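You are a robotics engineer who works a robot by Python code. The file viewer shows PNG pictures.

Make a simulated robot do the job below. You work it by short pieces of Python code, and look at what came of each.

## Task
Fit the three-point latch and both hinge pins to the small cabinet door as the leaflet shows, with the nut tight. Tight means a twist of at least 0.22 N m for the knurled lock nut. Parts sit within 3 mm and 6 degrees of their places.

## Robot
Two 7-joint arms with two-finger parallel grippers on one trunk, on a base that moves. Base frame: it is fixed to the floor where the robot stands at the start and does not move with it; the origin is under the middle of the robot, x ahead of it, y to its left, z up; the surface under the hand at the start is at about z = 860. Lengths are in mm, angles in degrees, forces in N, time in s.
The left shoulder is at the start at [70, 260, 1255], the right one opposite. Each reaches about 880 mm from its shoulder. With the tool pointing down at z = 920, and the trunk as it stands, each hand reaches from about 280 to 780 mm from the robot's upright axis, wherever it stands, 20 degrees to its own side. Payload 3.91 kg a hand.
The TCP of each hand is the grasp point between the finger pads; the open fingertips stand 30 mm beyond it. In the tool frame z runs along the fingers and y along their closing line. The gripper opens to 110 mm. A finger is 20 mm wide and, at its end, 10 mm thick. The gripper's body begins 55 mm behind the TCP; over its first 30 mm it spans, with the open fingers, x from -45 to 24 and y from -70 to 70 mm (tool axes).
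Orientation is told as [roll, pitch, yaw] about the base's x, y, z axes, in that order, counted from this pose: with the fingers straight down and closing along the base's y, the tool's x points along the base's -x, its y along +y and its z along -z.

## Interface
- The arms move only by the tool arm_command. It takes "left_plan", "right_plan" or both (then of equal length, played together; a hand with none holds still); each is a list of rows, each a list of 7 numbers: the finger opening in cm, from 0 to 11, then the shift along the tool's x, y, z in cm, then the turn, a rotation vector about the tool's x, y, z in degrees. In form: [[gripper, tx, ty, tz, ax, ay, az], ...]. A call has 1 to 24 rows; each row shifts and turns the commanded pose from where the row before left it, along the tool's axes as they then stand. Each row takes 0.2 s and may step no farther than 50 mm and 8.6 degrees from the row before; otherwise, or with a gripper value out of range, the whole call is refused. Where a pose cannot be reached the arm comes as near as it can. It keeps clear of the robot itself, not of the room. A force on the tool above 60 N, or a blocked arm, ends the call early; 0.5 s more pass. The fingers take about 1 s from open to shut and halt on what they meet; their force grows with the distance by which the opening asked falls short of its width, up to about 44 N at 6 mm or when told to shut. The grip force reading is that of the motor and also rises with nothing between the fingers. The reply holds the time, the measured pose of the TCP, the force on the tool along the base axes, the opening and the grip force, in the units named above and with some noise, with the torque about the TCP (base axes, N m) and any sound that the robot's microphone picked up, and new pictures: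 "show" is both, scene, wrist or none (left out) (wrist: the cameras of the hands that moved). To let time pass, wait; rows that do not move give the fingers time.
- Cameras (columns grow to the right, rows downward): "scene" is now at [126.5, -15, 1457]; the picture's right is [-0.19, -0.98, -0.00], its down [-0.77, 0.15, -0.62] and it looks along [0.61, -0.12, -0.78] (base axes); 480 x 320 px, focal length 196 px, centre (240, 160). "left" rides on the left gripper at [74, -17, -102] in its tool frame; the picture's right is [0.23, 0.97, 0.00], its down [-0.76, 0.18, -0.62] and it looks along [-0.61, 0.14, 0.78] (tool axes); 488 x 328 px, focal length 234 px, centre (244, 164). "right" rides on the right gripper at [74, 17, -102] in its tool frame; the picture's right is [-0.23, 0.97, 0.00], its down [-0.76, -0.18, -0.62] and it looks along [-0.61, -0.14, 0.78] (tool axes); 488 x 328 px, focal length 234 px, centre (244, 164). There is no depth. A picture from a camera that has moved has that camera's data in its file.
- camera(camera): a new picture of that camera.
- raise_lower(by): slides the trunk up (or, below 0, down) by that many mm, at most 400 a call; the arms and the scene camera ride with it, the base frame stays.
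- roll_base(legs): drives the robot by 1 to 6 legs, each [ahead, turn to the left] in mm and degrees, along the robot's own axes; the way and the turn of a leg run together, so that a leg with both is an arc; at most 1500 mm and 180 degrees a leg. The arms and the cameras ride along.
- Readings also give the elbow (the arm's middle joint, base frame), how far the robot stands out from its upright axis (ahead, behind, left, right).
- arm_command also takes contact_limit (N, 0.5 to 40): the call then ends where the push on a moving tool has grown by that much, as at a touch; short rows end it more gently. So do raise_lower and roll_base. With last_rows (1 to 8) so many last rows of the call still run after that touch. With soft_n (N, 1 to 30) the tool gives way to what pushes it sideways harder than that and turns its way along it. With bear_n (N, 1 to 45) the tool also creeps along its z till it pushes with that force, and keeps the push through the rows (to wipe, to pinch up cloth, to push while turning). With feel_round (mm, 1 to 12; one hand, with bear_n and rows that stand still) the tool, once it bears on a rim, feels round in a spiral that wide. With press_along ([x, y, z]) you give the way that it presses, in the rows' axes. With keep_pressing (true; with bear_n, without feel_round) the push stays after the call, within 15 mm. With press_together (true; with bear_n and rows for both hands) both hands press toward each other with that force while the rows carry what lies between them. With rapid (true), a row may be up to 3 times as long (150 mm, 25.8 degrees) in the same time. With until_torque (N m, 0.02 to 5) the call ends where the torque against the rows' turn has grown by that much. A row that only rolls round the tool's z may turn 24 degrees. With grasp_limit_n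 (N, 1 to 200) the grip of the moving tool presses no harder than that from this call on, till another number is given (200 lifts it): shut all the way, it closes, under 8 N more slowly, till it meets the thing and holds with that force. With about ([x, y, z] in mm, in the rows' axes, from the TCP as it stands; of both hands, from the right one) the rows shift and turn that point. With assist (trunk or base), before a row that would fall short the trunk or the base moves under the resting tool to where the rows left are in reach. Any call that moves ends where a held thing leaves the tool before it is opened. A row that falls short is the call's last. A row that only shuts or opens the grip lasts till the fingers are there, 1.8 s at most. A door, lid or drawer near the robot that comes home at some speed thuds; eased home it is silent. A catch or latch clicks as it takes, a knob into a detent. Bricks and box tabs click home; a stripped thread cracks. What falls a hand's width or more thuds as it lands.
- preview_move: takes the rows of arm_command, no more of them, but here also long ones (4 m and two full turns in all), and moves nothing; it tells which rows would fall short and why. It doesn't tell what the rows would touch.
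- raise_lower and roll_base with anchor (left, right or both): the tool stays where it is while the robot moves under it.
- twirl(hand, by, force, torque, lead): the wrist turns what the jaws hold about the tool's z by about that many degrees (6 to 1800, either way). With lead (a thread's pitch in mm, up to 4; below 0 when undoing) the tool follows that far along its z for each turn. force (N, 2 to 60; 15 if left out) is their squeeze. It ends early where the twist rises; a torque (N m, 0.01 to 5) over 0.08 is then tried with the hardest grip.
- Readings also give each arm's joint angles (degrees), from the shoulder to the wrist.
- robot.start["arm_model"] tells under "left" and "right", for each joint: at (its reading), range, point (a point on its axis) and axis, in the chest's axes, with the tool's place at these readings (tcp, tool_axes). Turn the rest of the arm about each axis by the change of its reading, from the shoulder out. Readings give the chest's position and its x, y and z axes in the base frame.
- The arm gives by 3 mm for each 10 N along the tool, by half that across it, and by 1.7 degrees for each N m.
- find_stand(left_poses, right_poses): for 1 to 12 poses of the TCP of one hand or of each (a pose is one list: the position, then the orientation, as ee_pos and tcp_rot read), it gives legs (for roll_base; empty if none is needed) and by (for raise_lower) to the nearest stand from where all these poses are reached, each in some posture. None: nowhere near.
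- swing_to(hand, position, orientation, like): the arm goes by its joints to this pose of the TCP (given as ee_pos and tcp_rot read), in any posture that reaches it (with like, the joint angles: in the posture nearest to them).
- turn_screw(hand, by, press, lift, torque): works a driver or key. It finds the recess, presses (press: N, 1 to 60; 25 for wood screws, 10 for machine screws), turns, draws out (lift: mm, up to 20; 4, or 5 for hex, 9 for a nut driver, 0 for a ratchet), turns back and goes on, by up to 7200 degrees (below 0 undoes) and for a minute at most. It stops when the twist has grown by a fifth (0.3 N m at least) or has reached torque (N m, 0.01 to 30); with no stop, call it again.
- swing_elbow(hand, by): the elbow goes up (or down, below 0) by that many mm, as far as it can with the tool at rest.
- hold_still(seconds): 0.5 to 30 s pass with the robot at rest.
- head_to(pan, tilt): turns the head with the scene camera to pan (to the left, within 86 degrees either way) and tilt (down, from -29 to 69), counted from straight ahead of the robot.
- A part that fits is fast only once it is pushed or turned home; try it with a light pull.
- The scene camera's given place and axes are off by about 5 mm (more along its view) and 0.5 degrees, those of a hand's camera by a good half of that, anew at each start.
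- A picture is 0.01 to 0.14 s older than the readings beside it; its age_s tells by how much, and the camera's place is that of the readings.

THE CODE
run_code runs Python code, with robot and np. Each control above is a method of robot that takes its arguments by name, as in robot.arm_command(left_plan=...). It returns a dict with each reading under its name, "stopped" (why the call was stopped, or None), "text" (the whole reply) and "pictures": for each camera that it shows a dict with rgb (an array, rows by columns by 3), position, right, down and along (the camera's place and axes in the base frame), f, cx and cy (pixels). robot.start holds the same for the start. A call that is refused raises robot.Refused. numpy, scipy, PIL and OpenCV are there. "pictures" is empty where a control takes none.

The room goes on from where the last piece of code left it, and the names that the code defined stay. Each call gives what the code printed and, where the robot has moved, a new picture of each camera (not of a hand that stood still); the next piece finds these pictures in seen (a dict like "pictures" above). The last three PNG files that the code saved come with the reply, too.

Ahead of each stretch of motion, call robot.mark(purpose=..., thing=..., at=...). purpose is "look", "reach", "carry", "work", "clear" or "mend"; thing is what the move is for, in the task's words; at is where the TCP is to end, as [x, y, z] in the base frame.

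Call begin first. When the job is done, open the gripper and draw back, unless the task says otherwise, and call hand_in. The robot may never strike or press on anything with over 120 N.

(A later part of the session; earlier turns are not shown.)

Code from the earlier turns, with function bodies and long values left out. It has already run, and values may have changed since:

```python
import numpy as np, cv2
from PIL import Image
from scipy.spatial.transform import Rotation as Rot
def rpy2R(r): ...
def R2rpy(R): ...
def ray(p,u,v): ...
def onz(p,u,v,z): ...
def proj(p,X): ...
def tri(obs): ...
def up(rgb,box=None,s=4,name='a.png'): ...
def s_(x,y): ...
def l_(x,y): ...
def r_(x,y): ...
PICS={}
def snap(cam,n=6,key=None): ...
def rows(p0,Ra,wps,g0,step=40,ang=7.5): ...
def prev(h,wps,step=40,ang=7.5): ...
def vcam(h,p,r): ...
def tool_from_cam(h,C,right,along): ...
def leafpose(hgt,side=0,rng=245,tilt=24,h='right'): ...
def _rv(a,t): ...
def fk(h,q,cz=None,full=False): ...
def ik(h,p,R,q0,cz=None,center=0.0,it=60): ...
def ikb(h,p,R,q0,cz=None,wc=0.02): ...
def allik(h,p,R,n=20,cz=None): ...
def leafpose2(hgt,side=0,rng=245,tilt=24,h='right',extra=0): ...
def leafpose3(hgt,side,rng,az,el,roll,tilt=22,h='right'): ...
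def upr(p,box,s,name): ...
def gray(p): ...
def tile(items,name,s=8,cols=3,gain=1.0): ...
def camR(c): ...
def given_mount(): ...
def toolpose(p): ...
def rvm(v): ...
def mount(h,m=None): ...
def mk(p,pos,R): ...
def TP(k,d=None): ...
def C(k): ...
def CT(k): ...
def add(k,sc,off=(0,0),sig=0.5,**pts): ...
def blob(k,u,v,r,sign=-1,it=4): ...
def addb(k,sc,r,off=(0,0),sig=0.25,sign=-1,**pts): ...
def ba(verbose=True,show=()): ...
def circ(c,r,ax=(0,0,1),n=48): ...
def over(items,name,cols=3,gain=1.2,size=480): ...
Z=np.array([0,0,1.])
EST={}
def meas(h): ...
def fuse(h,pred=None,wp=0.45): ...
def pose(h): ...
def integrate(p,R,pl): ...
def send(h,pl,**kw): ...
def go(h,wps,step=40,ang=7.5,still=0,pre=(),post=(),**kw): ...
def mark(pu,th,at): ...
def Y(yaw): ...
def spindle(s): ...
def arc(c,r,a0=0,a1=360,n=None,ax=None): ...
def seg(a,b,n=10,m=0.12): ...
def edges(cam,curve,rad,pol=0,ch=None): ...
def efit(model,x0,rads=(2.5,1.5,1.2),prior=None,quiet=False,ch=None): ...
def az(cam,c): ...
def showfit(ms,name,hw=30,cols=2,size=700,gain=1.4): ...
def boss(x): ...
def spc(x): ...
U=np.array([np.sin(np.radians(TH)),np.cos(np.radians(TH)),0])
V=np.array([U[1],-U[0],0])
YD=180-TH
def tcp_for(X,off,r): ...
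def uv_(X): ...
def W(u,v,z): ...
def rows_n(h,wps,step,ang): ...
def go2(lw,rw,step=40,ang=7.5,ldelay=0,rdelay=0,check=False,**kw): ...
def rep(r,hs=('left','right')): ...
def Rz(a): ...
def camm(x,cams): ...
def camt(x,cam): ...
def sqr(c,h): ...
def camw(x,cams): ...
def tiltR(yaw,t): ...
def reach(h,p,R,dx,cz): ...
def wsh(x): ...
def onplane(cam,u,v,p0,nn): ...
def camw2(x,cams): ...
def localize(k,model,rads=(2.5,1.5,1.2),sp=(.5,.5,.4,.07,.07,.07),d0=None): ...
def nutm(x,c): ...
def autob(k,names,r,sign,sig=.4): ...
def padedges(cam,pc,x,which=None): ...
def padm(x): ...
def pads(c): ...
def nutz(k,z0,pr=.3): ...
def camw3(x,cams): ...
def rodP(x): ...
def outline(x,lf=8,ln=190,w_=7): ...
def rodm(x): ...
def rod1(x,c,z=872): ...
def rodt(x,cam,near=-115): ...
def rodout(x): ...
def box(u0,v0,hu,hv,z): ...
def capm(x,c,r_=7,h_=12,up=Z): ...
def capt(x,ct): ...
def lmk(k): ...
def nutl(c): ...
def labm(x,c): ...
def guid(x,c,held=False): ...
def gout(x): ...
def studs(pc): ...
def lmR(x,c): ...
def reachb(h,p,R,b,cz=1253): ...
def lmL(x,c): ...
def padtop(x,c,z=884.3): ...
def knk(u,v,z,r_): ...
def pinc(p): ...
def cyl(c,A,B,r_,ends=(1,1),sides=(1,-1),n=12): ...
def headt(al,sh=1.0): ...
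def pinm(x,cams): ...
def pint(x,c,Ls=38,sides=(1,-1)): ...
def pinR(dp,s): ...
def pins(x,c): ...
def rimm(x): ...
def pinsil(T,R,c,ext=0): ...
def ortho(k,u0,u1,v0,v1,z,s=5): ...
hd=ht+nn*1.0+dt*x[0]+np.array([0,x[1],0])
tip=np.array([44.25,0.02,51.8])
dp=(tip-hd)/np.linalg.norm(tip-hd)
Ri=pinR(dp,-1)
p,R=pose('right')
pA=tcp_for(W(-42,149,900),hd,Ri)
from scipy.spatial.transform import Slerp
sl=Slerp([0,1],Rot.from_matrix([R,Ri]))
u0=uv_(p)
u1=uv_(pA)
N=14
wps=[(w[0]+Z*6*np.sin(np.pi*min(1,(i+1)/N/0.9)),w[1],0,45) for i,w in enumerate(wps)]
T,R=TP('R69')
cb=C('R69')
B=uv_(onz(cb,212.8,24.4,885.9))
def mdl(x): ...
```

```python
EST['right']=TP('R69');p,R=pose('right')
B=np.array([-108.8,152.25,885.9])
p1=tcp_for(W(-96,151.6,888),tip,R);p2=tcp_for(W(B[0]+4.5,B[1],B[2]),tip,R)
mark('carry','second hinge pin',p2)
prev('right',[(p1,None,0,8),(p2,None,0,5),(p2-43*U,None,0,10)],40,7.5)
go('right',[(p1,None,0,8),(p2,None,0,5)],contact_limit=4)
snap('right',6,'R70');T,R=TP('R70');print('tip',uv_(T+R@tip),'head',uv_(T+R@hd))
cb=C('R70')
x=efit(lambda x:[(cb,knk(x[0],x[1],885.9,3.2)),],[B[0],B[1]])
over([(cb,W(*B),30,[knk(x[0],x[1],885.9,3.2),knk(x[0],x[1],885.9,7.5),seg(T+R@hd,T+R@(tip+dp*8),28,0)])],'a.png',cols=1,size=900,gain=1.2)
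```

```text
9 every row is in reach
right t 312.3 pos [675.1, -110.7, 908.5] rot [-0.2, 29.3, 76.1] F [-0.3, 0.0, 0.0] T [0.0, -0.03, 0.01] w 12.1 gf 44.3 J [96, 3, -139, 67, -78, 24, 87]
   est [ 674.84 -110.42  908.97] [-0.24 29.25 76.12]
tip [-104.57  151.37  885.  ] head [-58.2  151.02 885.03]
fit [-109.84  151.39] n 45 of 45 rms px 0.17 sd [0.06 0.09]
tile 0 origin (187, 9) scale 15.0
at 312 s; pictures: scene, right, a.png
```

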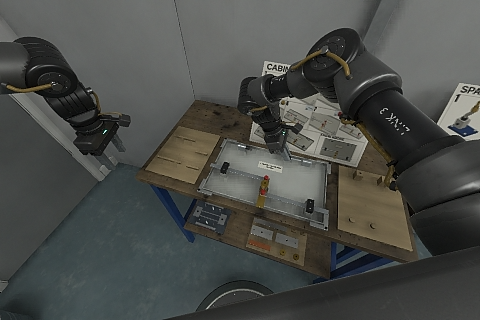

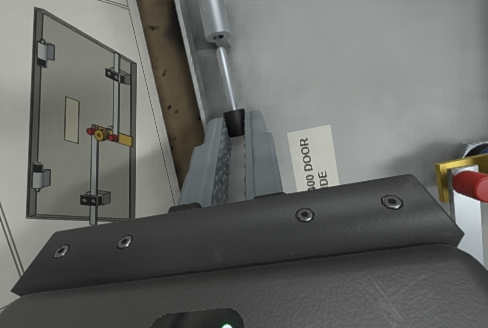

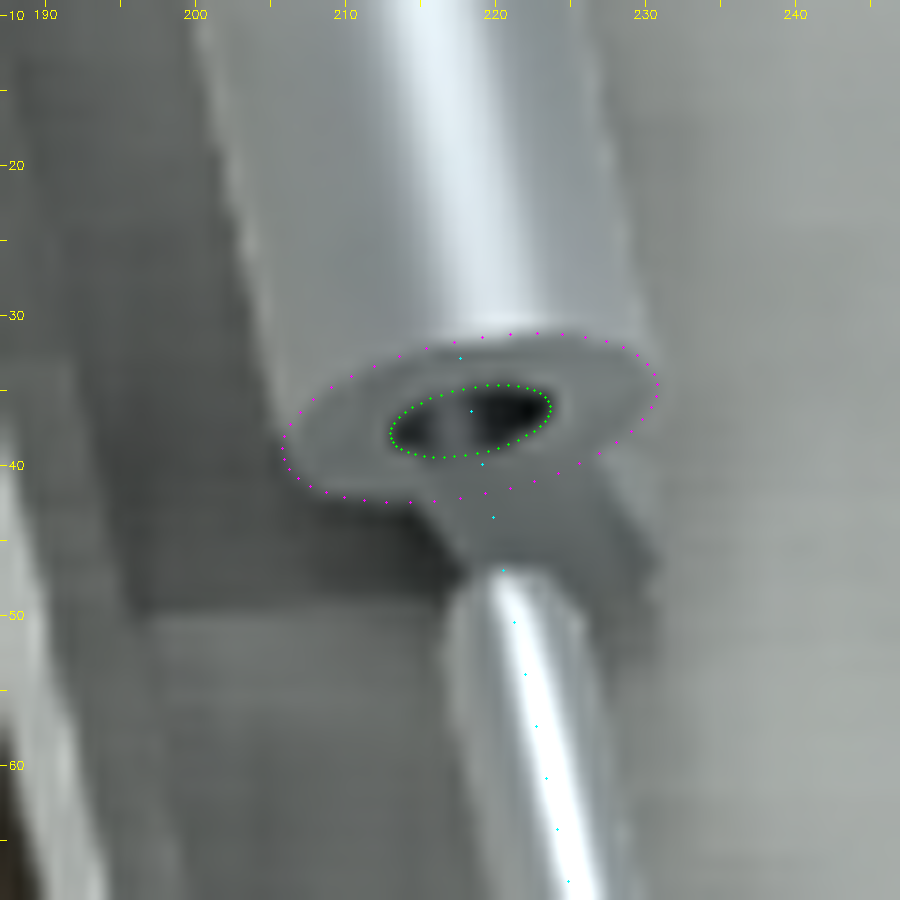

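```python
p,R=pose('right');D=R@dp;D[2]=0;D/=np.linalg.norm(D);print(D@U,D@V)
p0=p+0.4*Z
mark('work','second hinge pin',p0+D*43)
go('right',[(p0+D*3,None,0,3),(p0+D*16,None,0,2.2)],contact_limit=4)
snap('right',4,'R71');T,R=TP('R71');print('tip',uv_(T+R@tip),'head',uv_(T+R@hd))
cb=C('R71')
over([(cb,T+R@(hd+25*dp),60,[knk(-109.3,151.8,885.9,7.5),seg(T+R@hd,T+R@tip,28,0)])],'a.png',cols=1,size=900,gain=1.2)
```

```text
-0.9999744927584363 0.0071423968321552185
right t 314.3 pos [672.0, -125.5, 909.6] rot [-0.1, 29.3, 76.0] F [0.0, 0.7, 0.9] T [-0.05, -0.01, -0.04] w 12.1 gf 44.3 J [97, 6, -138, 71, -77, 22, 88]
   est [ 671.1  -125.66  909.6 ] [-0.19 29.27 76.12]
tip [-119.9   151.74  886.26] head [-73.53 151.44 886.28]
tile 0 origin (168, 23) scale 7.5
at 314 s; pictures: scene, right, a.png
```

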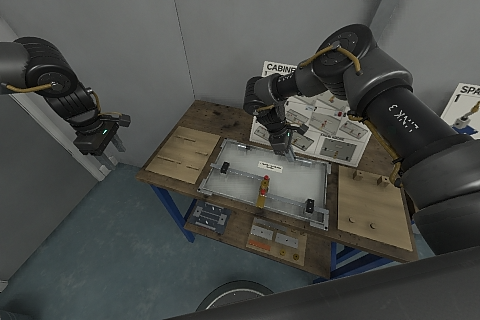

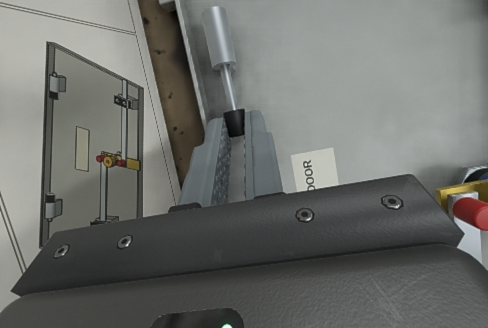

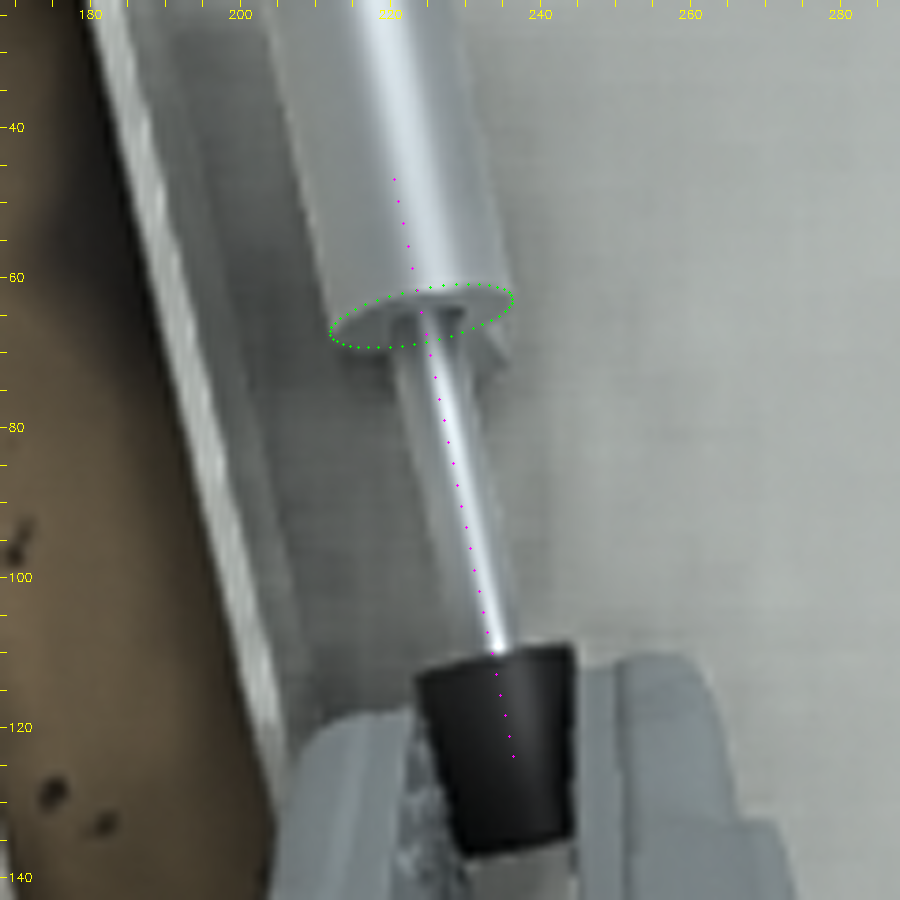

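```python
p,R=pose('right')
mark('work','second hinge pin',p+D*28)
go('right',[(p+D*24,None,0,4),(p+D*28.6,None,0,1.2)],contact_limit=6,still=2)
snap('right',5,'R72');T,R=TP('R72');print('tip',uv_(T+R@tip),'head',uv_(T+R@hd))
cb=C('R72')
over([(cb,T+R@(hd+20*dp),60,[seg(T+R@hd,T+R@tip,4,0)])],'a.png',cols=1,size=900,gain=1.2)
```

```text
right t 316.9 pos [664.9, -151.8, 909.3] rot [-0.2, 29.1, 76.2] F [0.7, 2.0, 2.7] T [0.04, -0.03, 0.02] w 12.1 gf 44.0 J [98, 10, -137, 77, -77, 19, 89]
  NOTE: None {'left_mean force': [0.12, 0.03, 0.23], 'right_mean force': [1.28, 2.26, 2.69]}
   est [ 664.42 -152.63  909.67] [-0.21 29.18 76.18]
tip [-147.19  151.96  886.  ] head [-100.83  151.54  886.15]
tile 0 origin (170, 32) scale 7.5
at 317 s; pictures: scene, right, a.png
```

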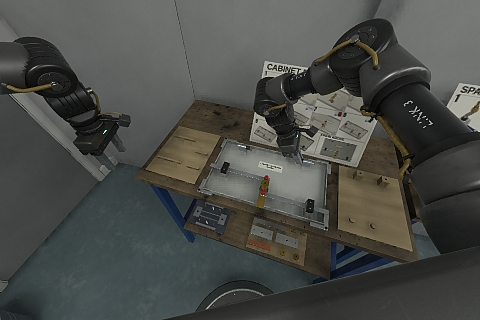

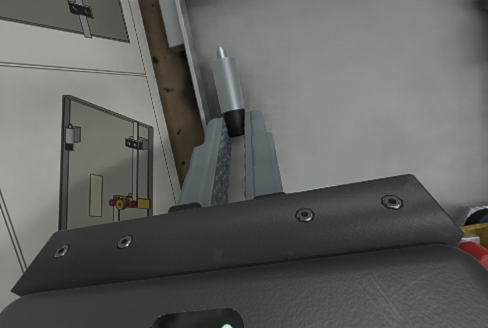

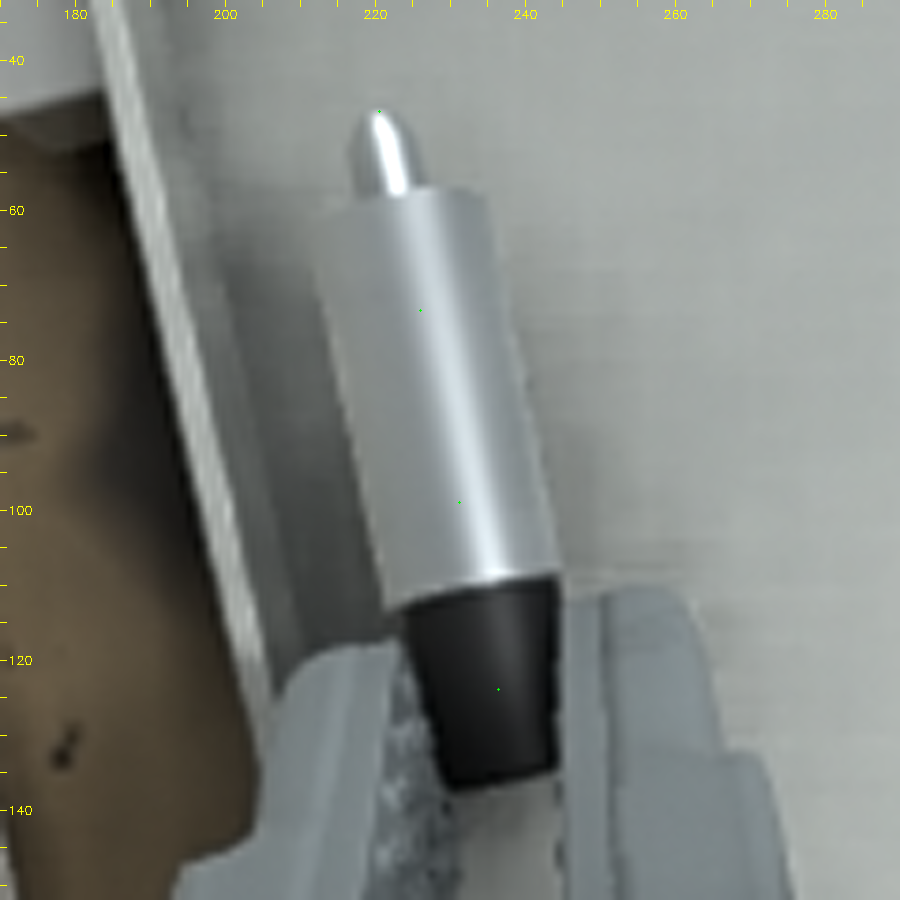

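```python
p,R=pose('right')
mark('work','second hinge pin',p+D*1.8)
r=go('right',[(p+D*1.8+0.3*Z,None,0,0.9)],contact_limit=9,still=2)
print([l for l in r['text'].split('\n') if 'sound' in l.lower() or 'click' in l.lower()])
snap('right',5,'R73');T,R=TP('R73');print('tip',uv_(T+R@tip),'head',uv_(T+R@hd))
cb=C('R73')
over([(cb,T+R@(hd+20*dp),60,[seg(T+R@hd,T+R@tip,4,0)])],'a.png',cols=1,size=900,gain=1.2)
```

```text
right t 318.1 pos [664.9, -151.9, 909.4] rot [-0.2, 29.0, 76.2] F [0.8, 4.5, 2.3] T [0.07, -0.04, 0.0] w 12.1 gf 44.1 J [98, 10, -137, 78, -77, 19, 90]
  NOTE: None {'left_mean force': [-0.45, -0.44, -0.54], 'right_mean force': [2.01, 4.83, 3.41]}
   est [ 664.21 -152.11  909.99] [-0.21 28.96 76.18]
[]
tip [-147.35  151.65  886.1 ] head [-100.98  151.28  886.37]
tile 0 origin (170, 32) scale 7.5
at 318 s; pictures: scene, a.png
```

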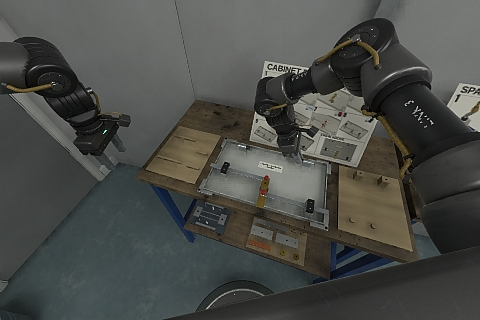

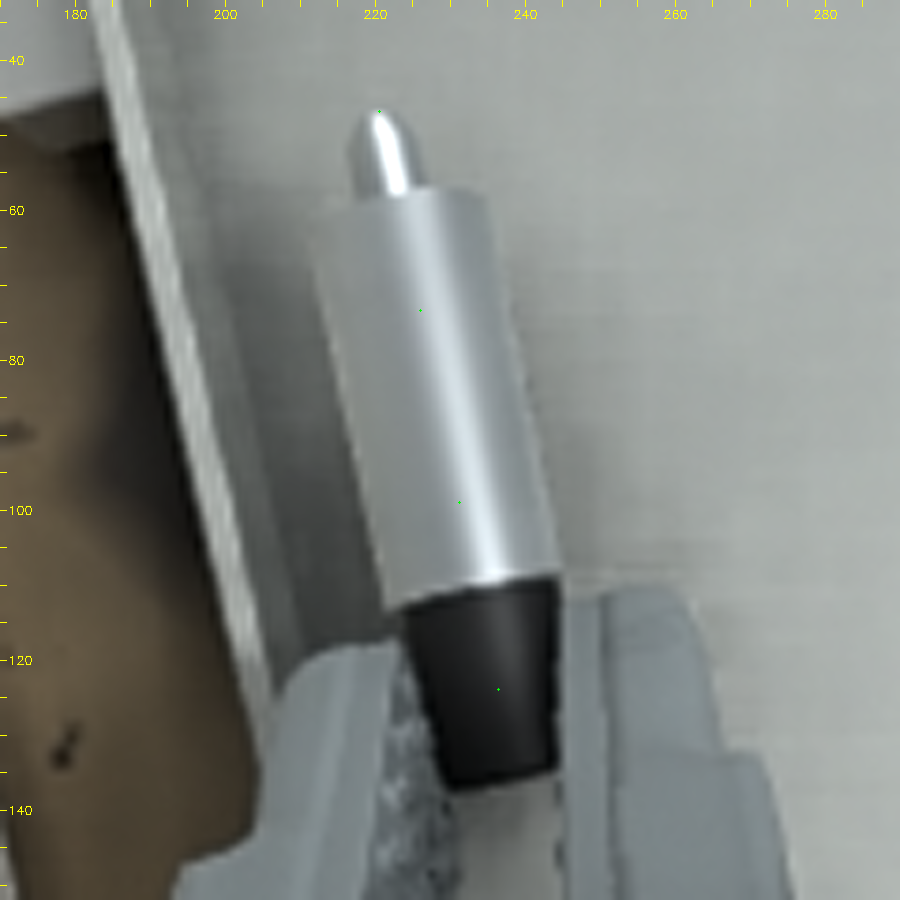

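```python
p,R=pose('right')
pe=p+70*Z+30*U-15*V
mark('clear','second hinge pin',pe)
b=R.T@(-D*1.5+0.3*Z)/10;pb=p-D*1.5+0.3*Z
wp=[(pb+14*Z,None,17.5,7),(pe,None,40,25)]
prev('right',wp,40,7.5)
go('right',wp,pre=[[0,*b,0,0,0],[1.75,0,0,0,0,0,0]])
snap('right',5,'R74');cb=C('R74')
over([(cb,W(-115,152,886),50,[])],'a.png',cols=1,size=900,gain=1.2)
```

```text
6 every row is in reach
right t 320.2 pos [655.8, -122.9, 978.7] rot [0.1, 29.4, 76.4] F [-0.1, 0.5, 0.5] T [0.01, -0.01, 0.02] w 40.0 gf 0.1 J [107, 7, -138, 82, -78, 27, 92]
   est [ 656.02 -122.91  978.74] [ 0.12 29.46 76.42]
tile 0 origin (171, 34) scale 9.0
at 320 s; pictures: scene, right, a.png
```

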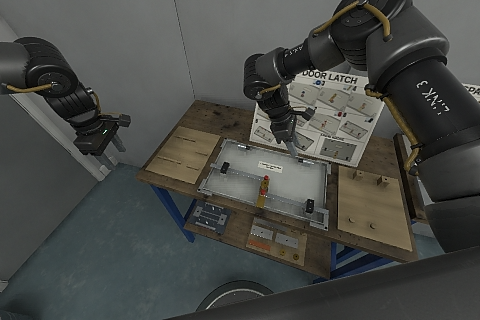

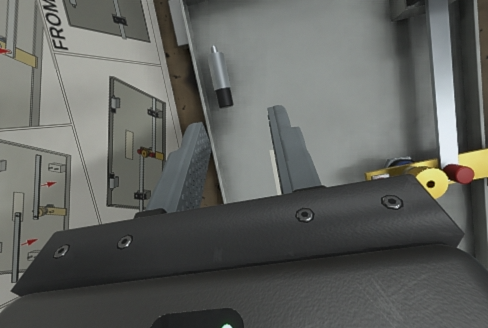

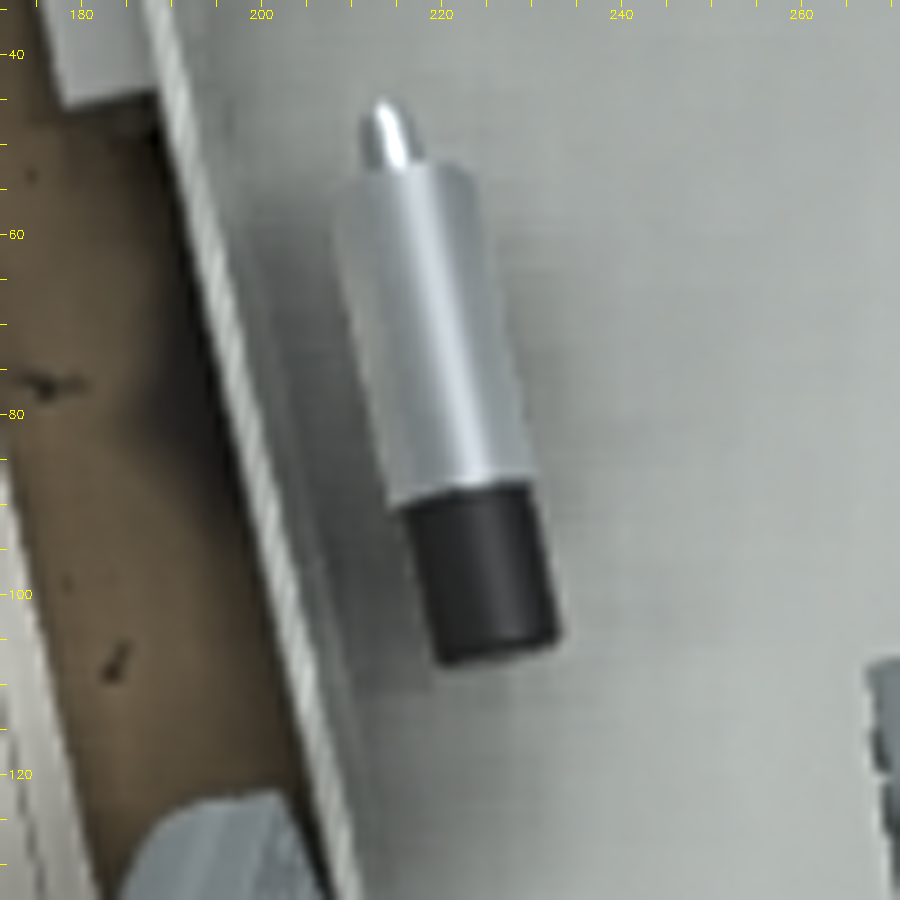

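```python
pe=W(-215,60,1060);Re=tiltR(YD-90,-15)
wp=[(pe,Re,80,35)]
prev('right',wp,35,7.5)
mark('clear','cabinet door',pe)
go('right',wp,step=35)
snap('right',6,'R75');snap('scene',8,'S15');snap('left',6,'L24')
up(PICS['R75'],(100,0,488,220),3.4,'a.png');up(PICS['S15'],(170,50,410,240),5,'b.png');up(PICS['L24'],None,2.5,'c.png')
```

```text
6 every row is in reach
right t 322.7 pos [543.5, -256.7, 1060.0] rot [-0.1, -15.0, 75.9] F [0.1, 0.6, 0.4] T [0.01, -0.01, 0.04] w 80.2 gf 0.1 J [128, 70, -124, 134, -68, 10, 93]
   est [ 543.13 -257.13 1059.64] [ -0.06 -14.96  75.85]
at 323 s; pictures: scene, right, a.png, b.png, c.png
```

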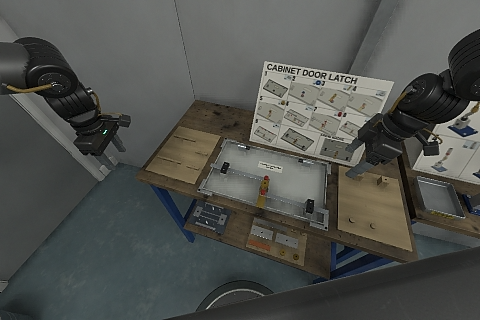

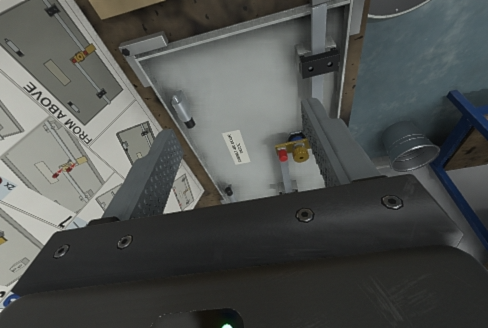

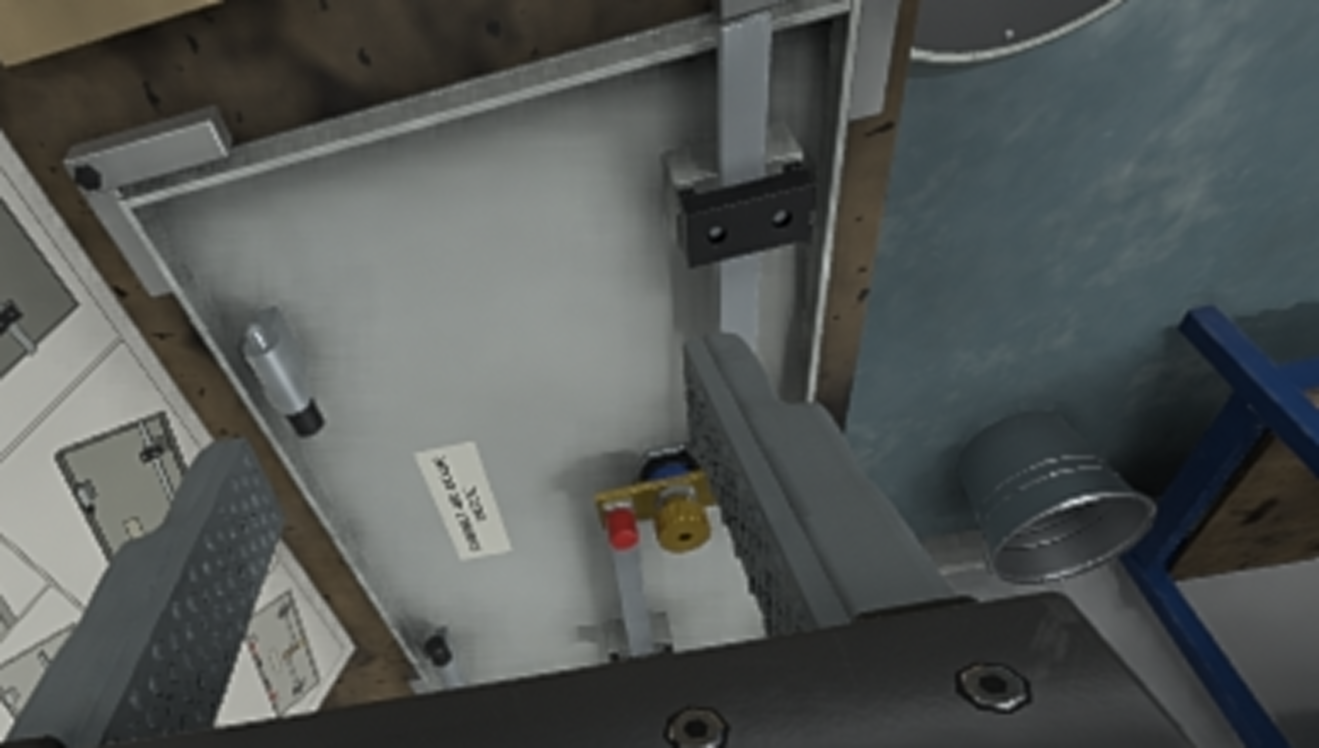

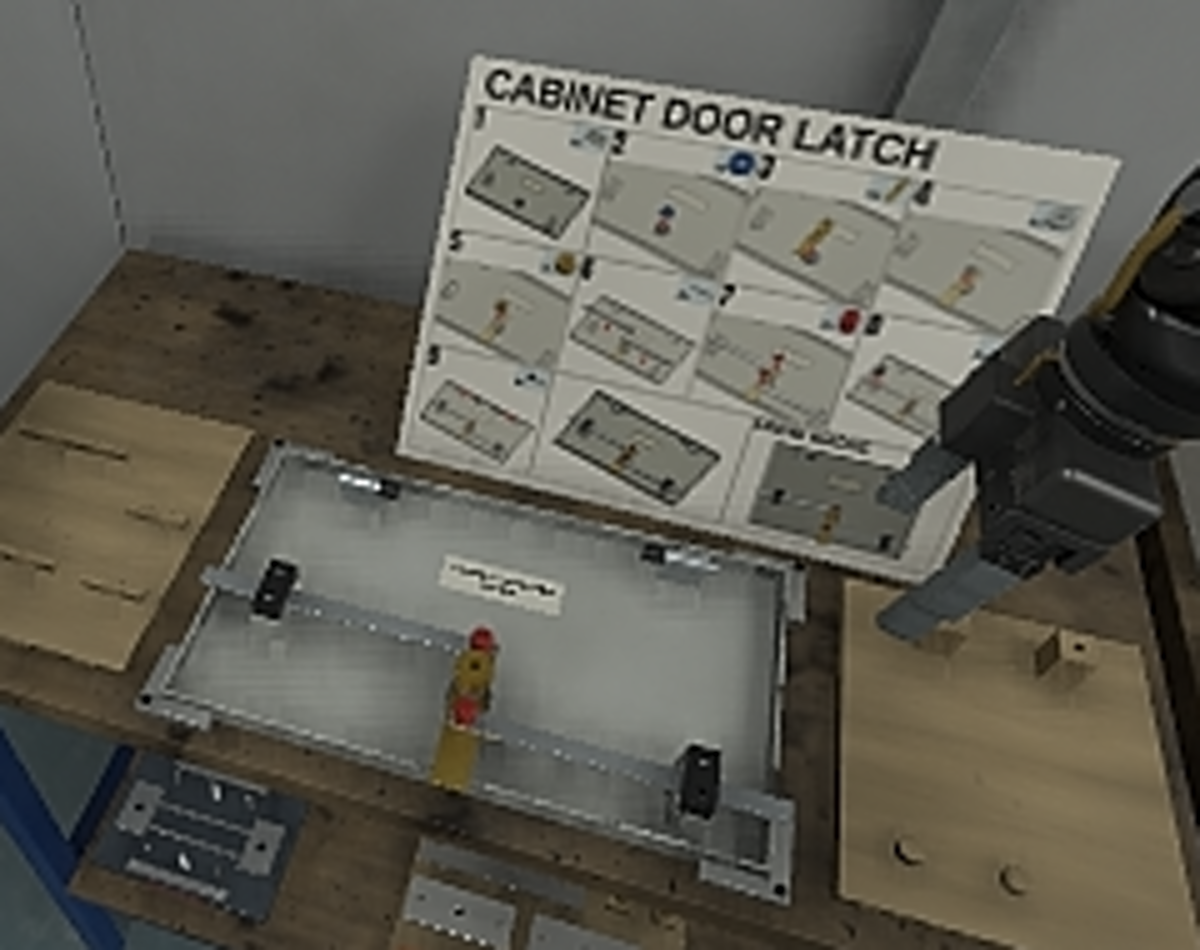

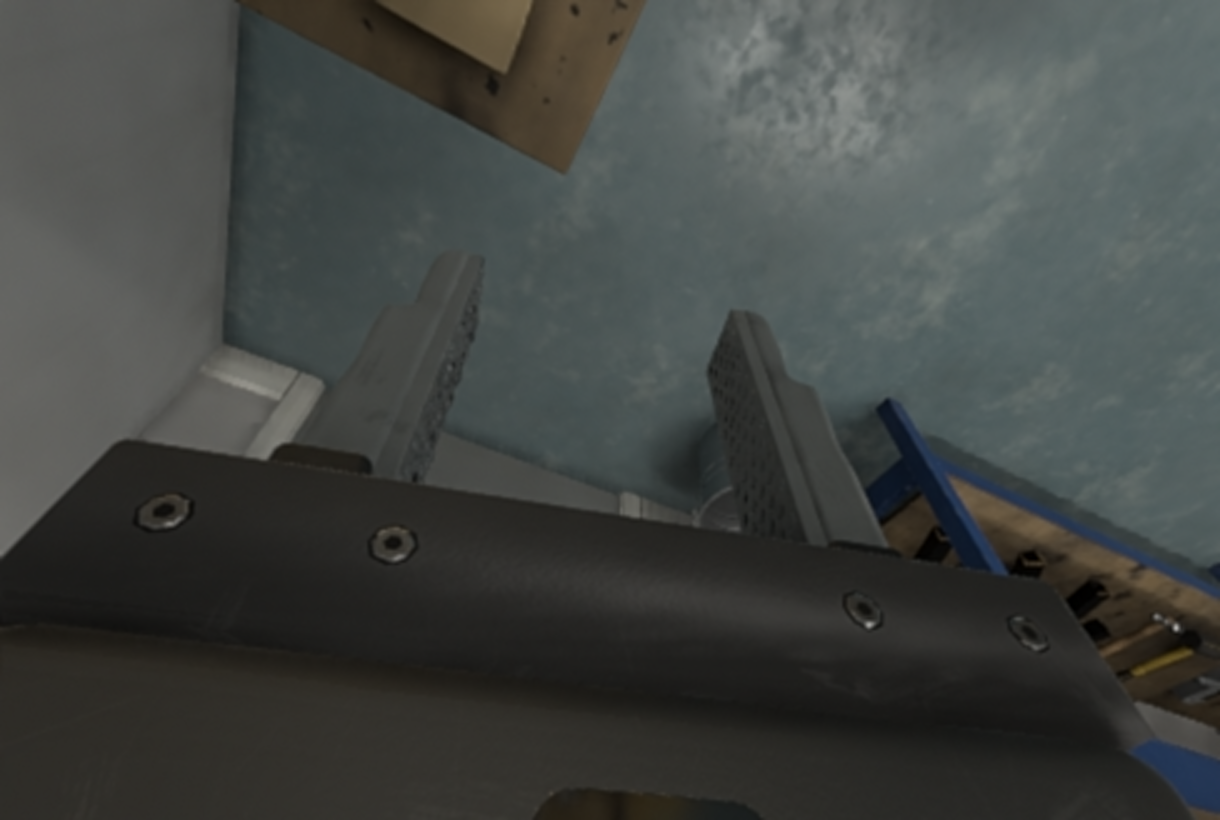

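```python
up(PICS['R75'],(0,0,130,140),7,'a.png')
cs=C('S15');g=np.mgrid[0:700,0:1200];uu=240-g[1]*0.4;vv=210-g[0]*0.4
X=W(0,0,888)+uu[...,None]*U+vv[...,None]*V;q=proj(cs,X).astype(np.float32)
im=cv2.remap(np.asarray(cs['rgb'],np.float32),q[...,0]-.5,q[...,1]-.5,cv2.INTER_CUBIC)
Image.fromarray(np.clip(im*1.3,0,255).astype(np.uint8)).save('b.png')
```

```text
at 323 s; pictures: a.png, b.png
```

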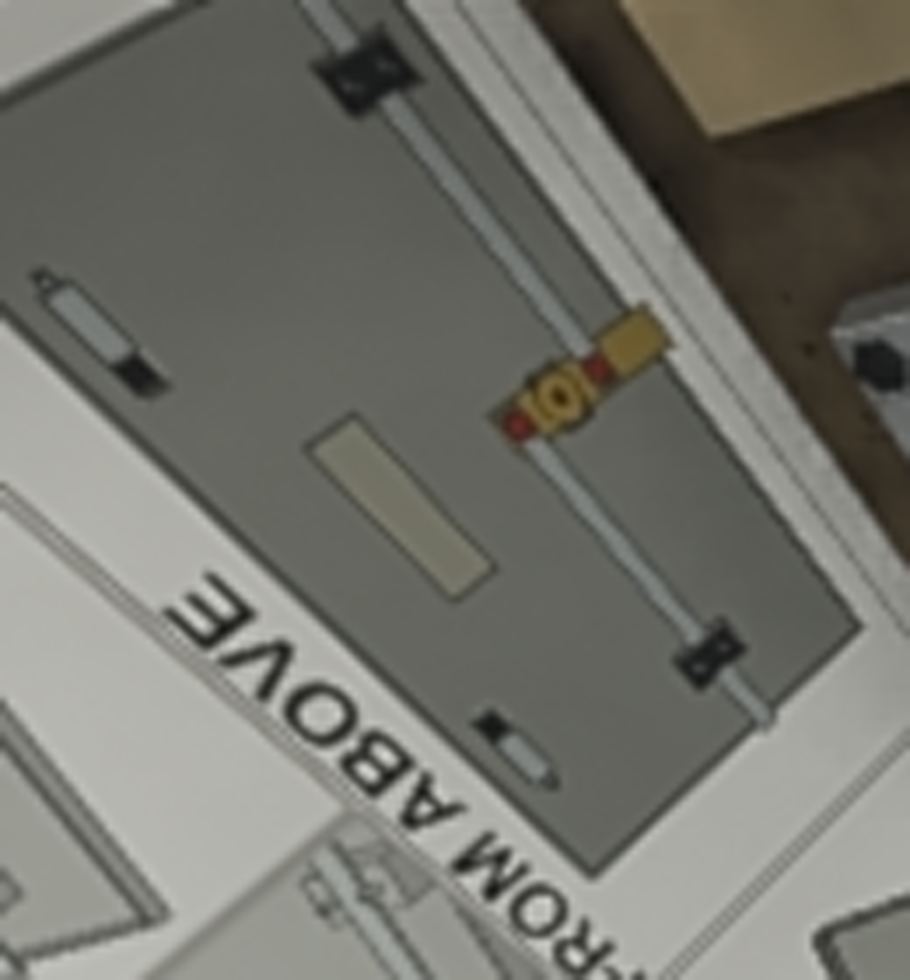

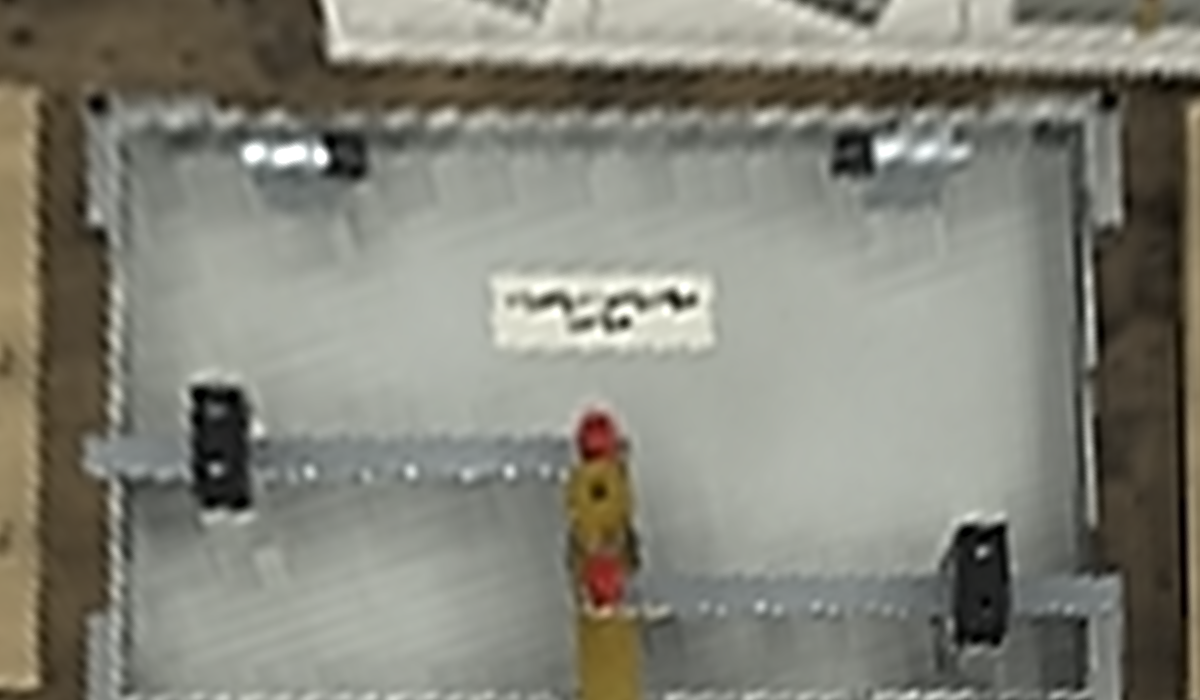

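Request:
hand_in()

```text
Handed in.
```

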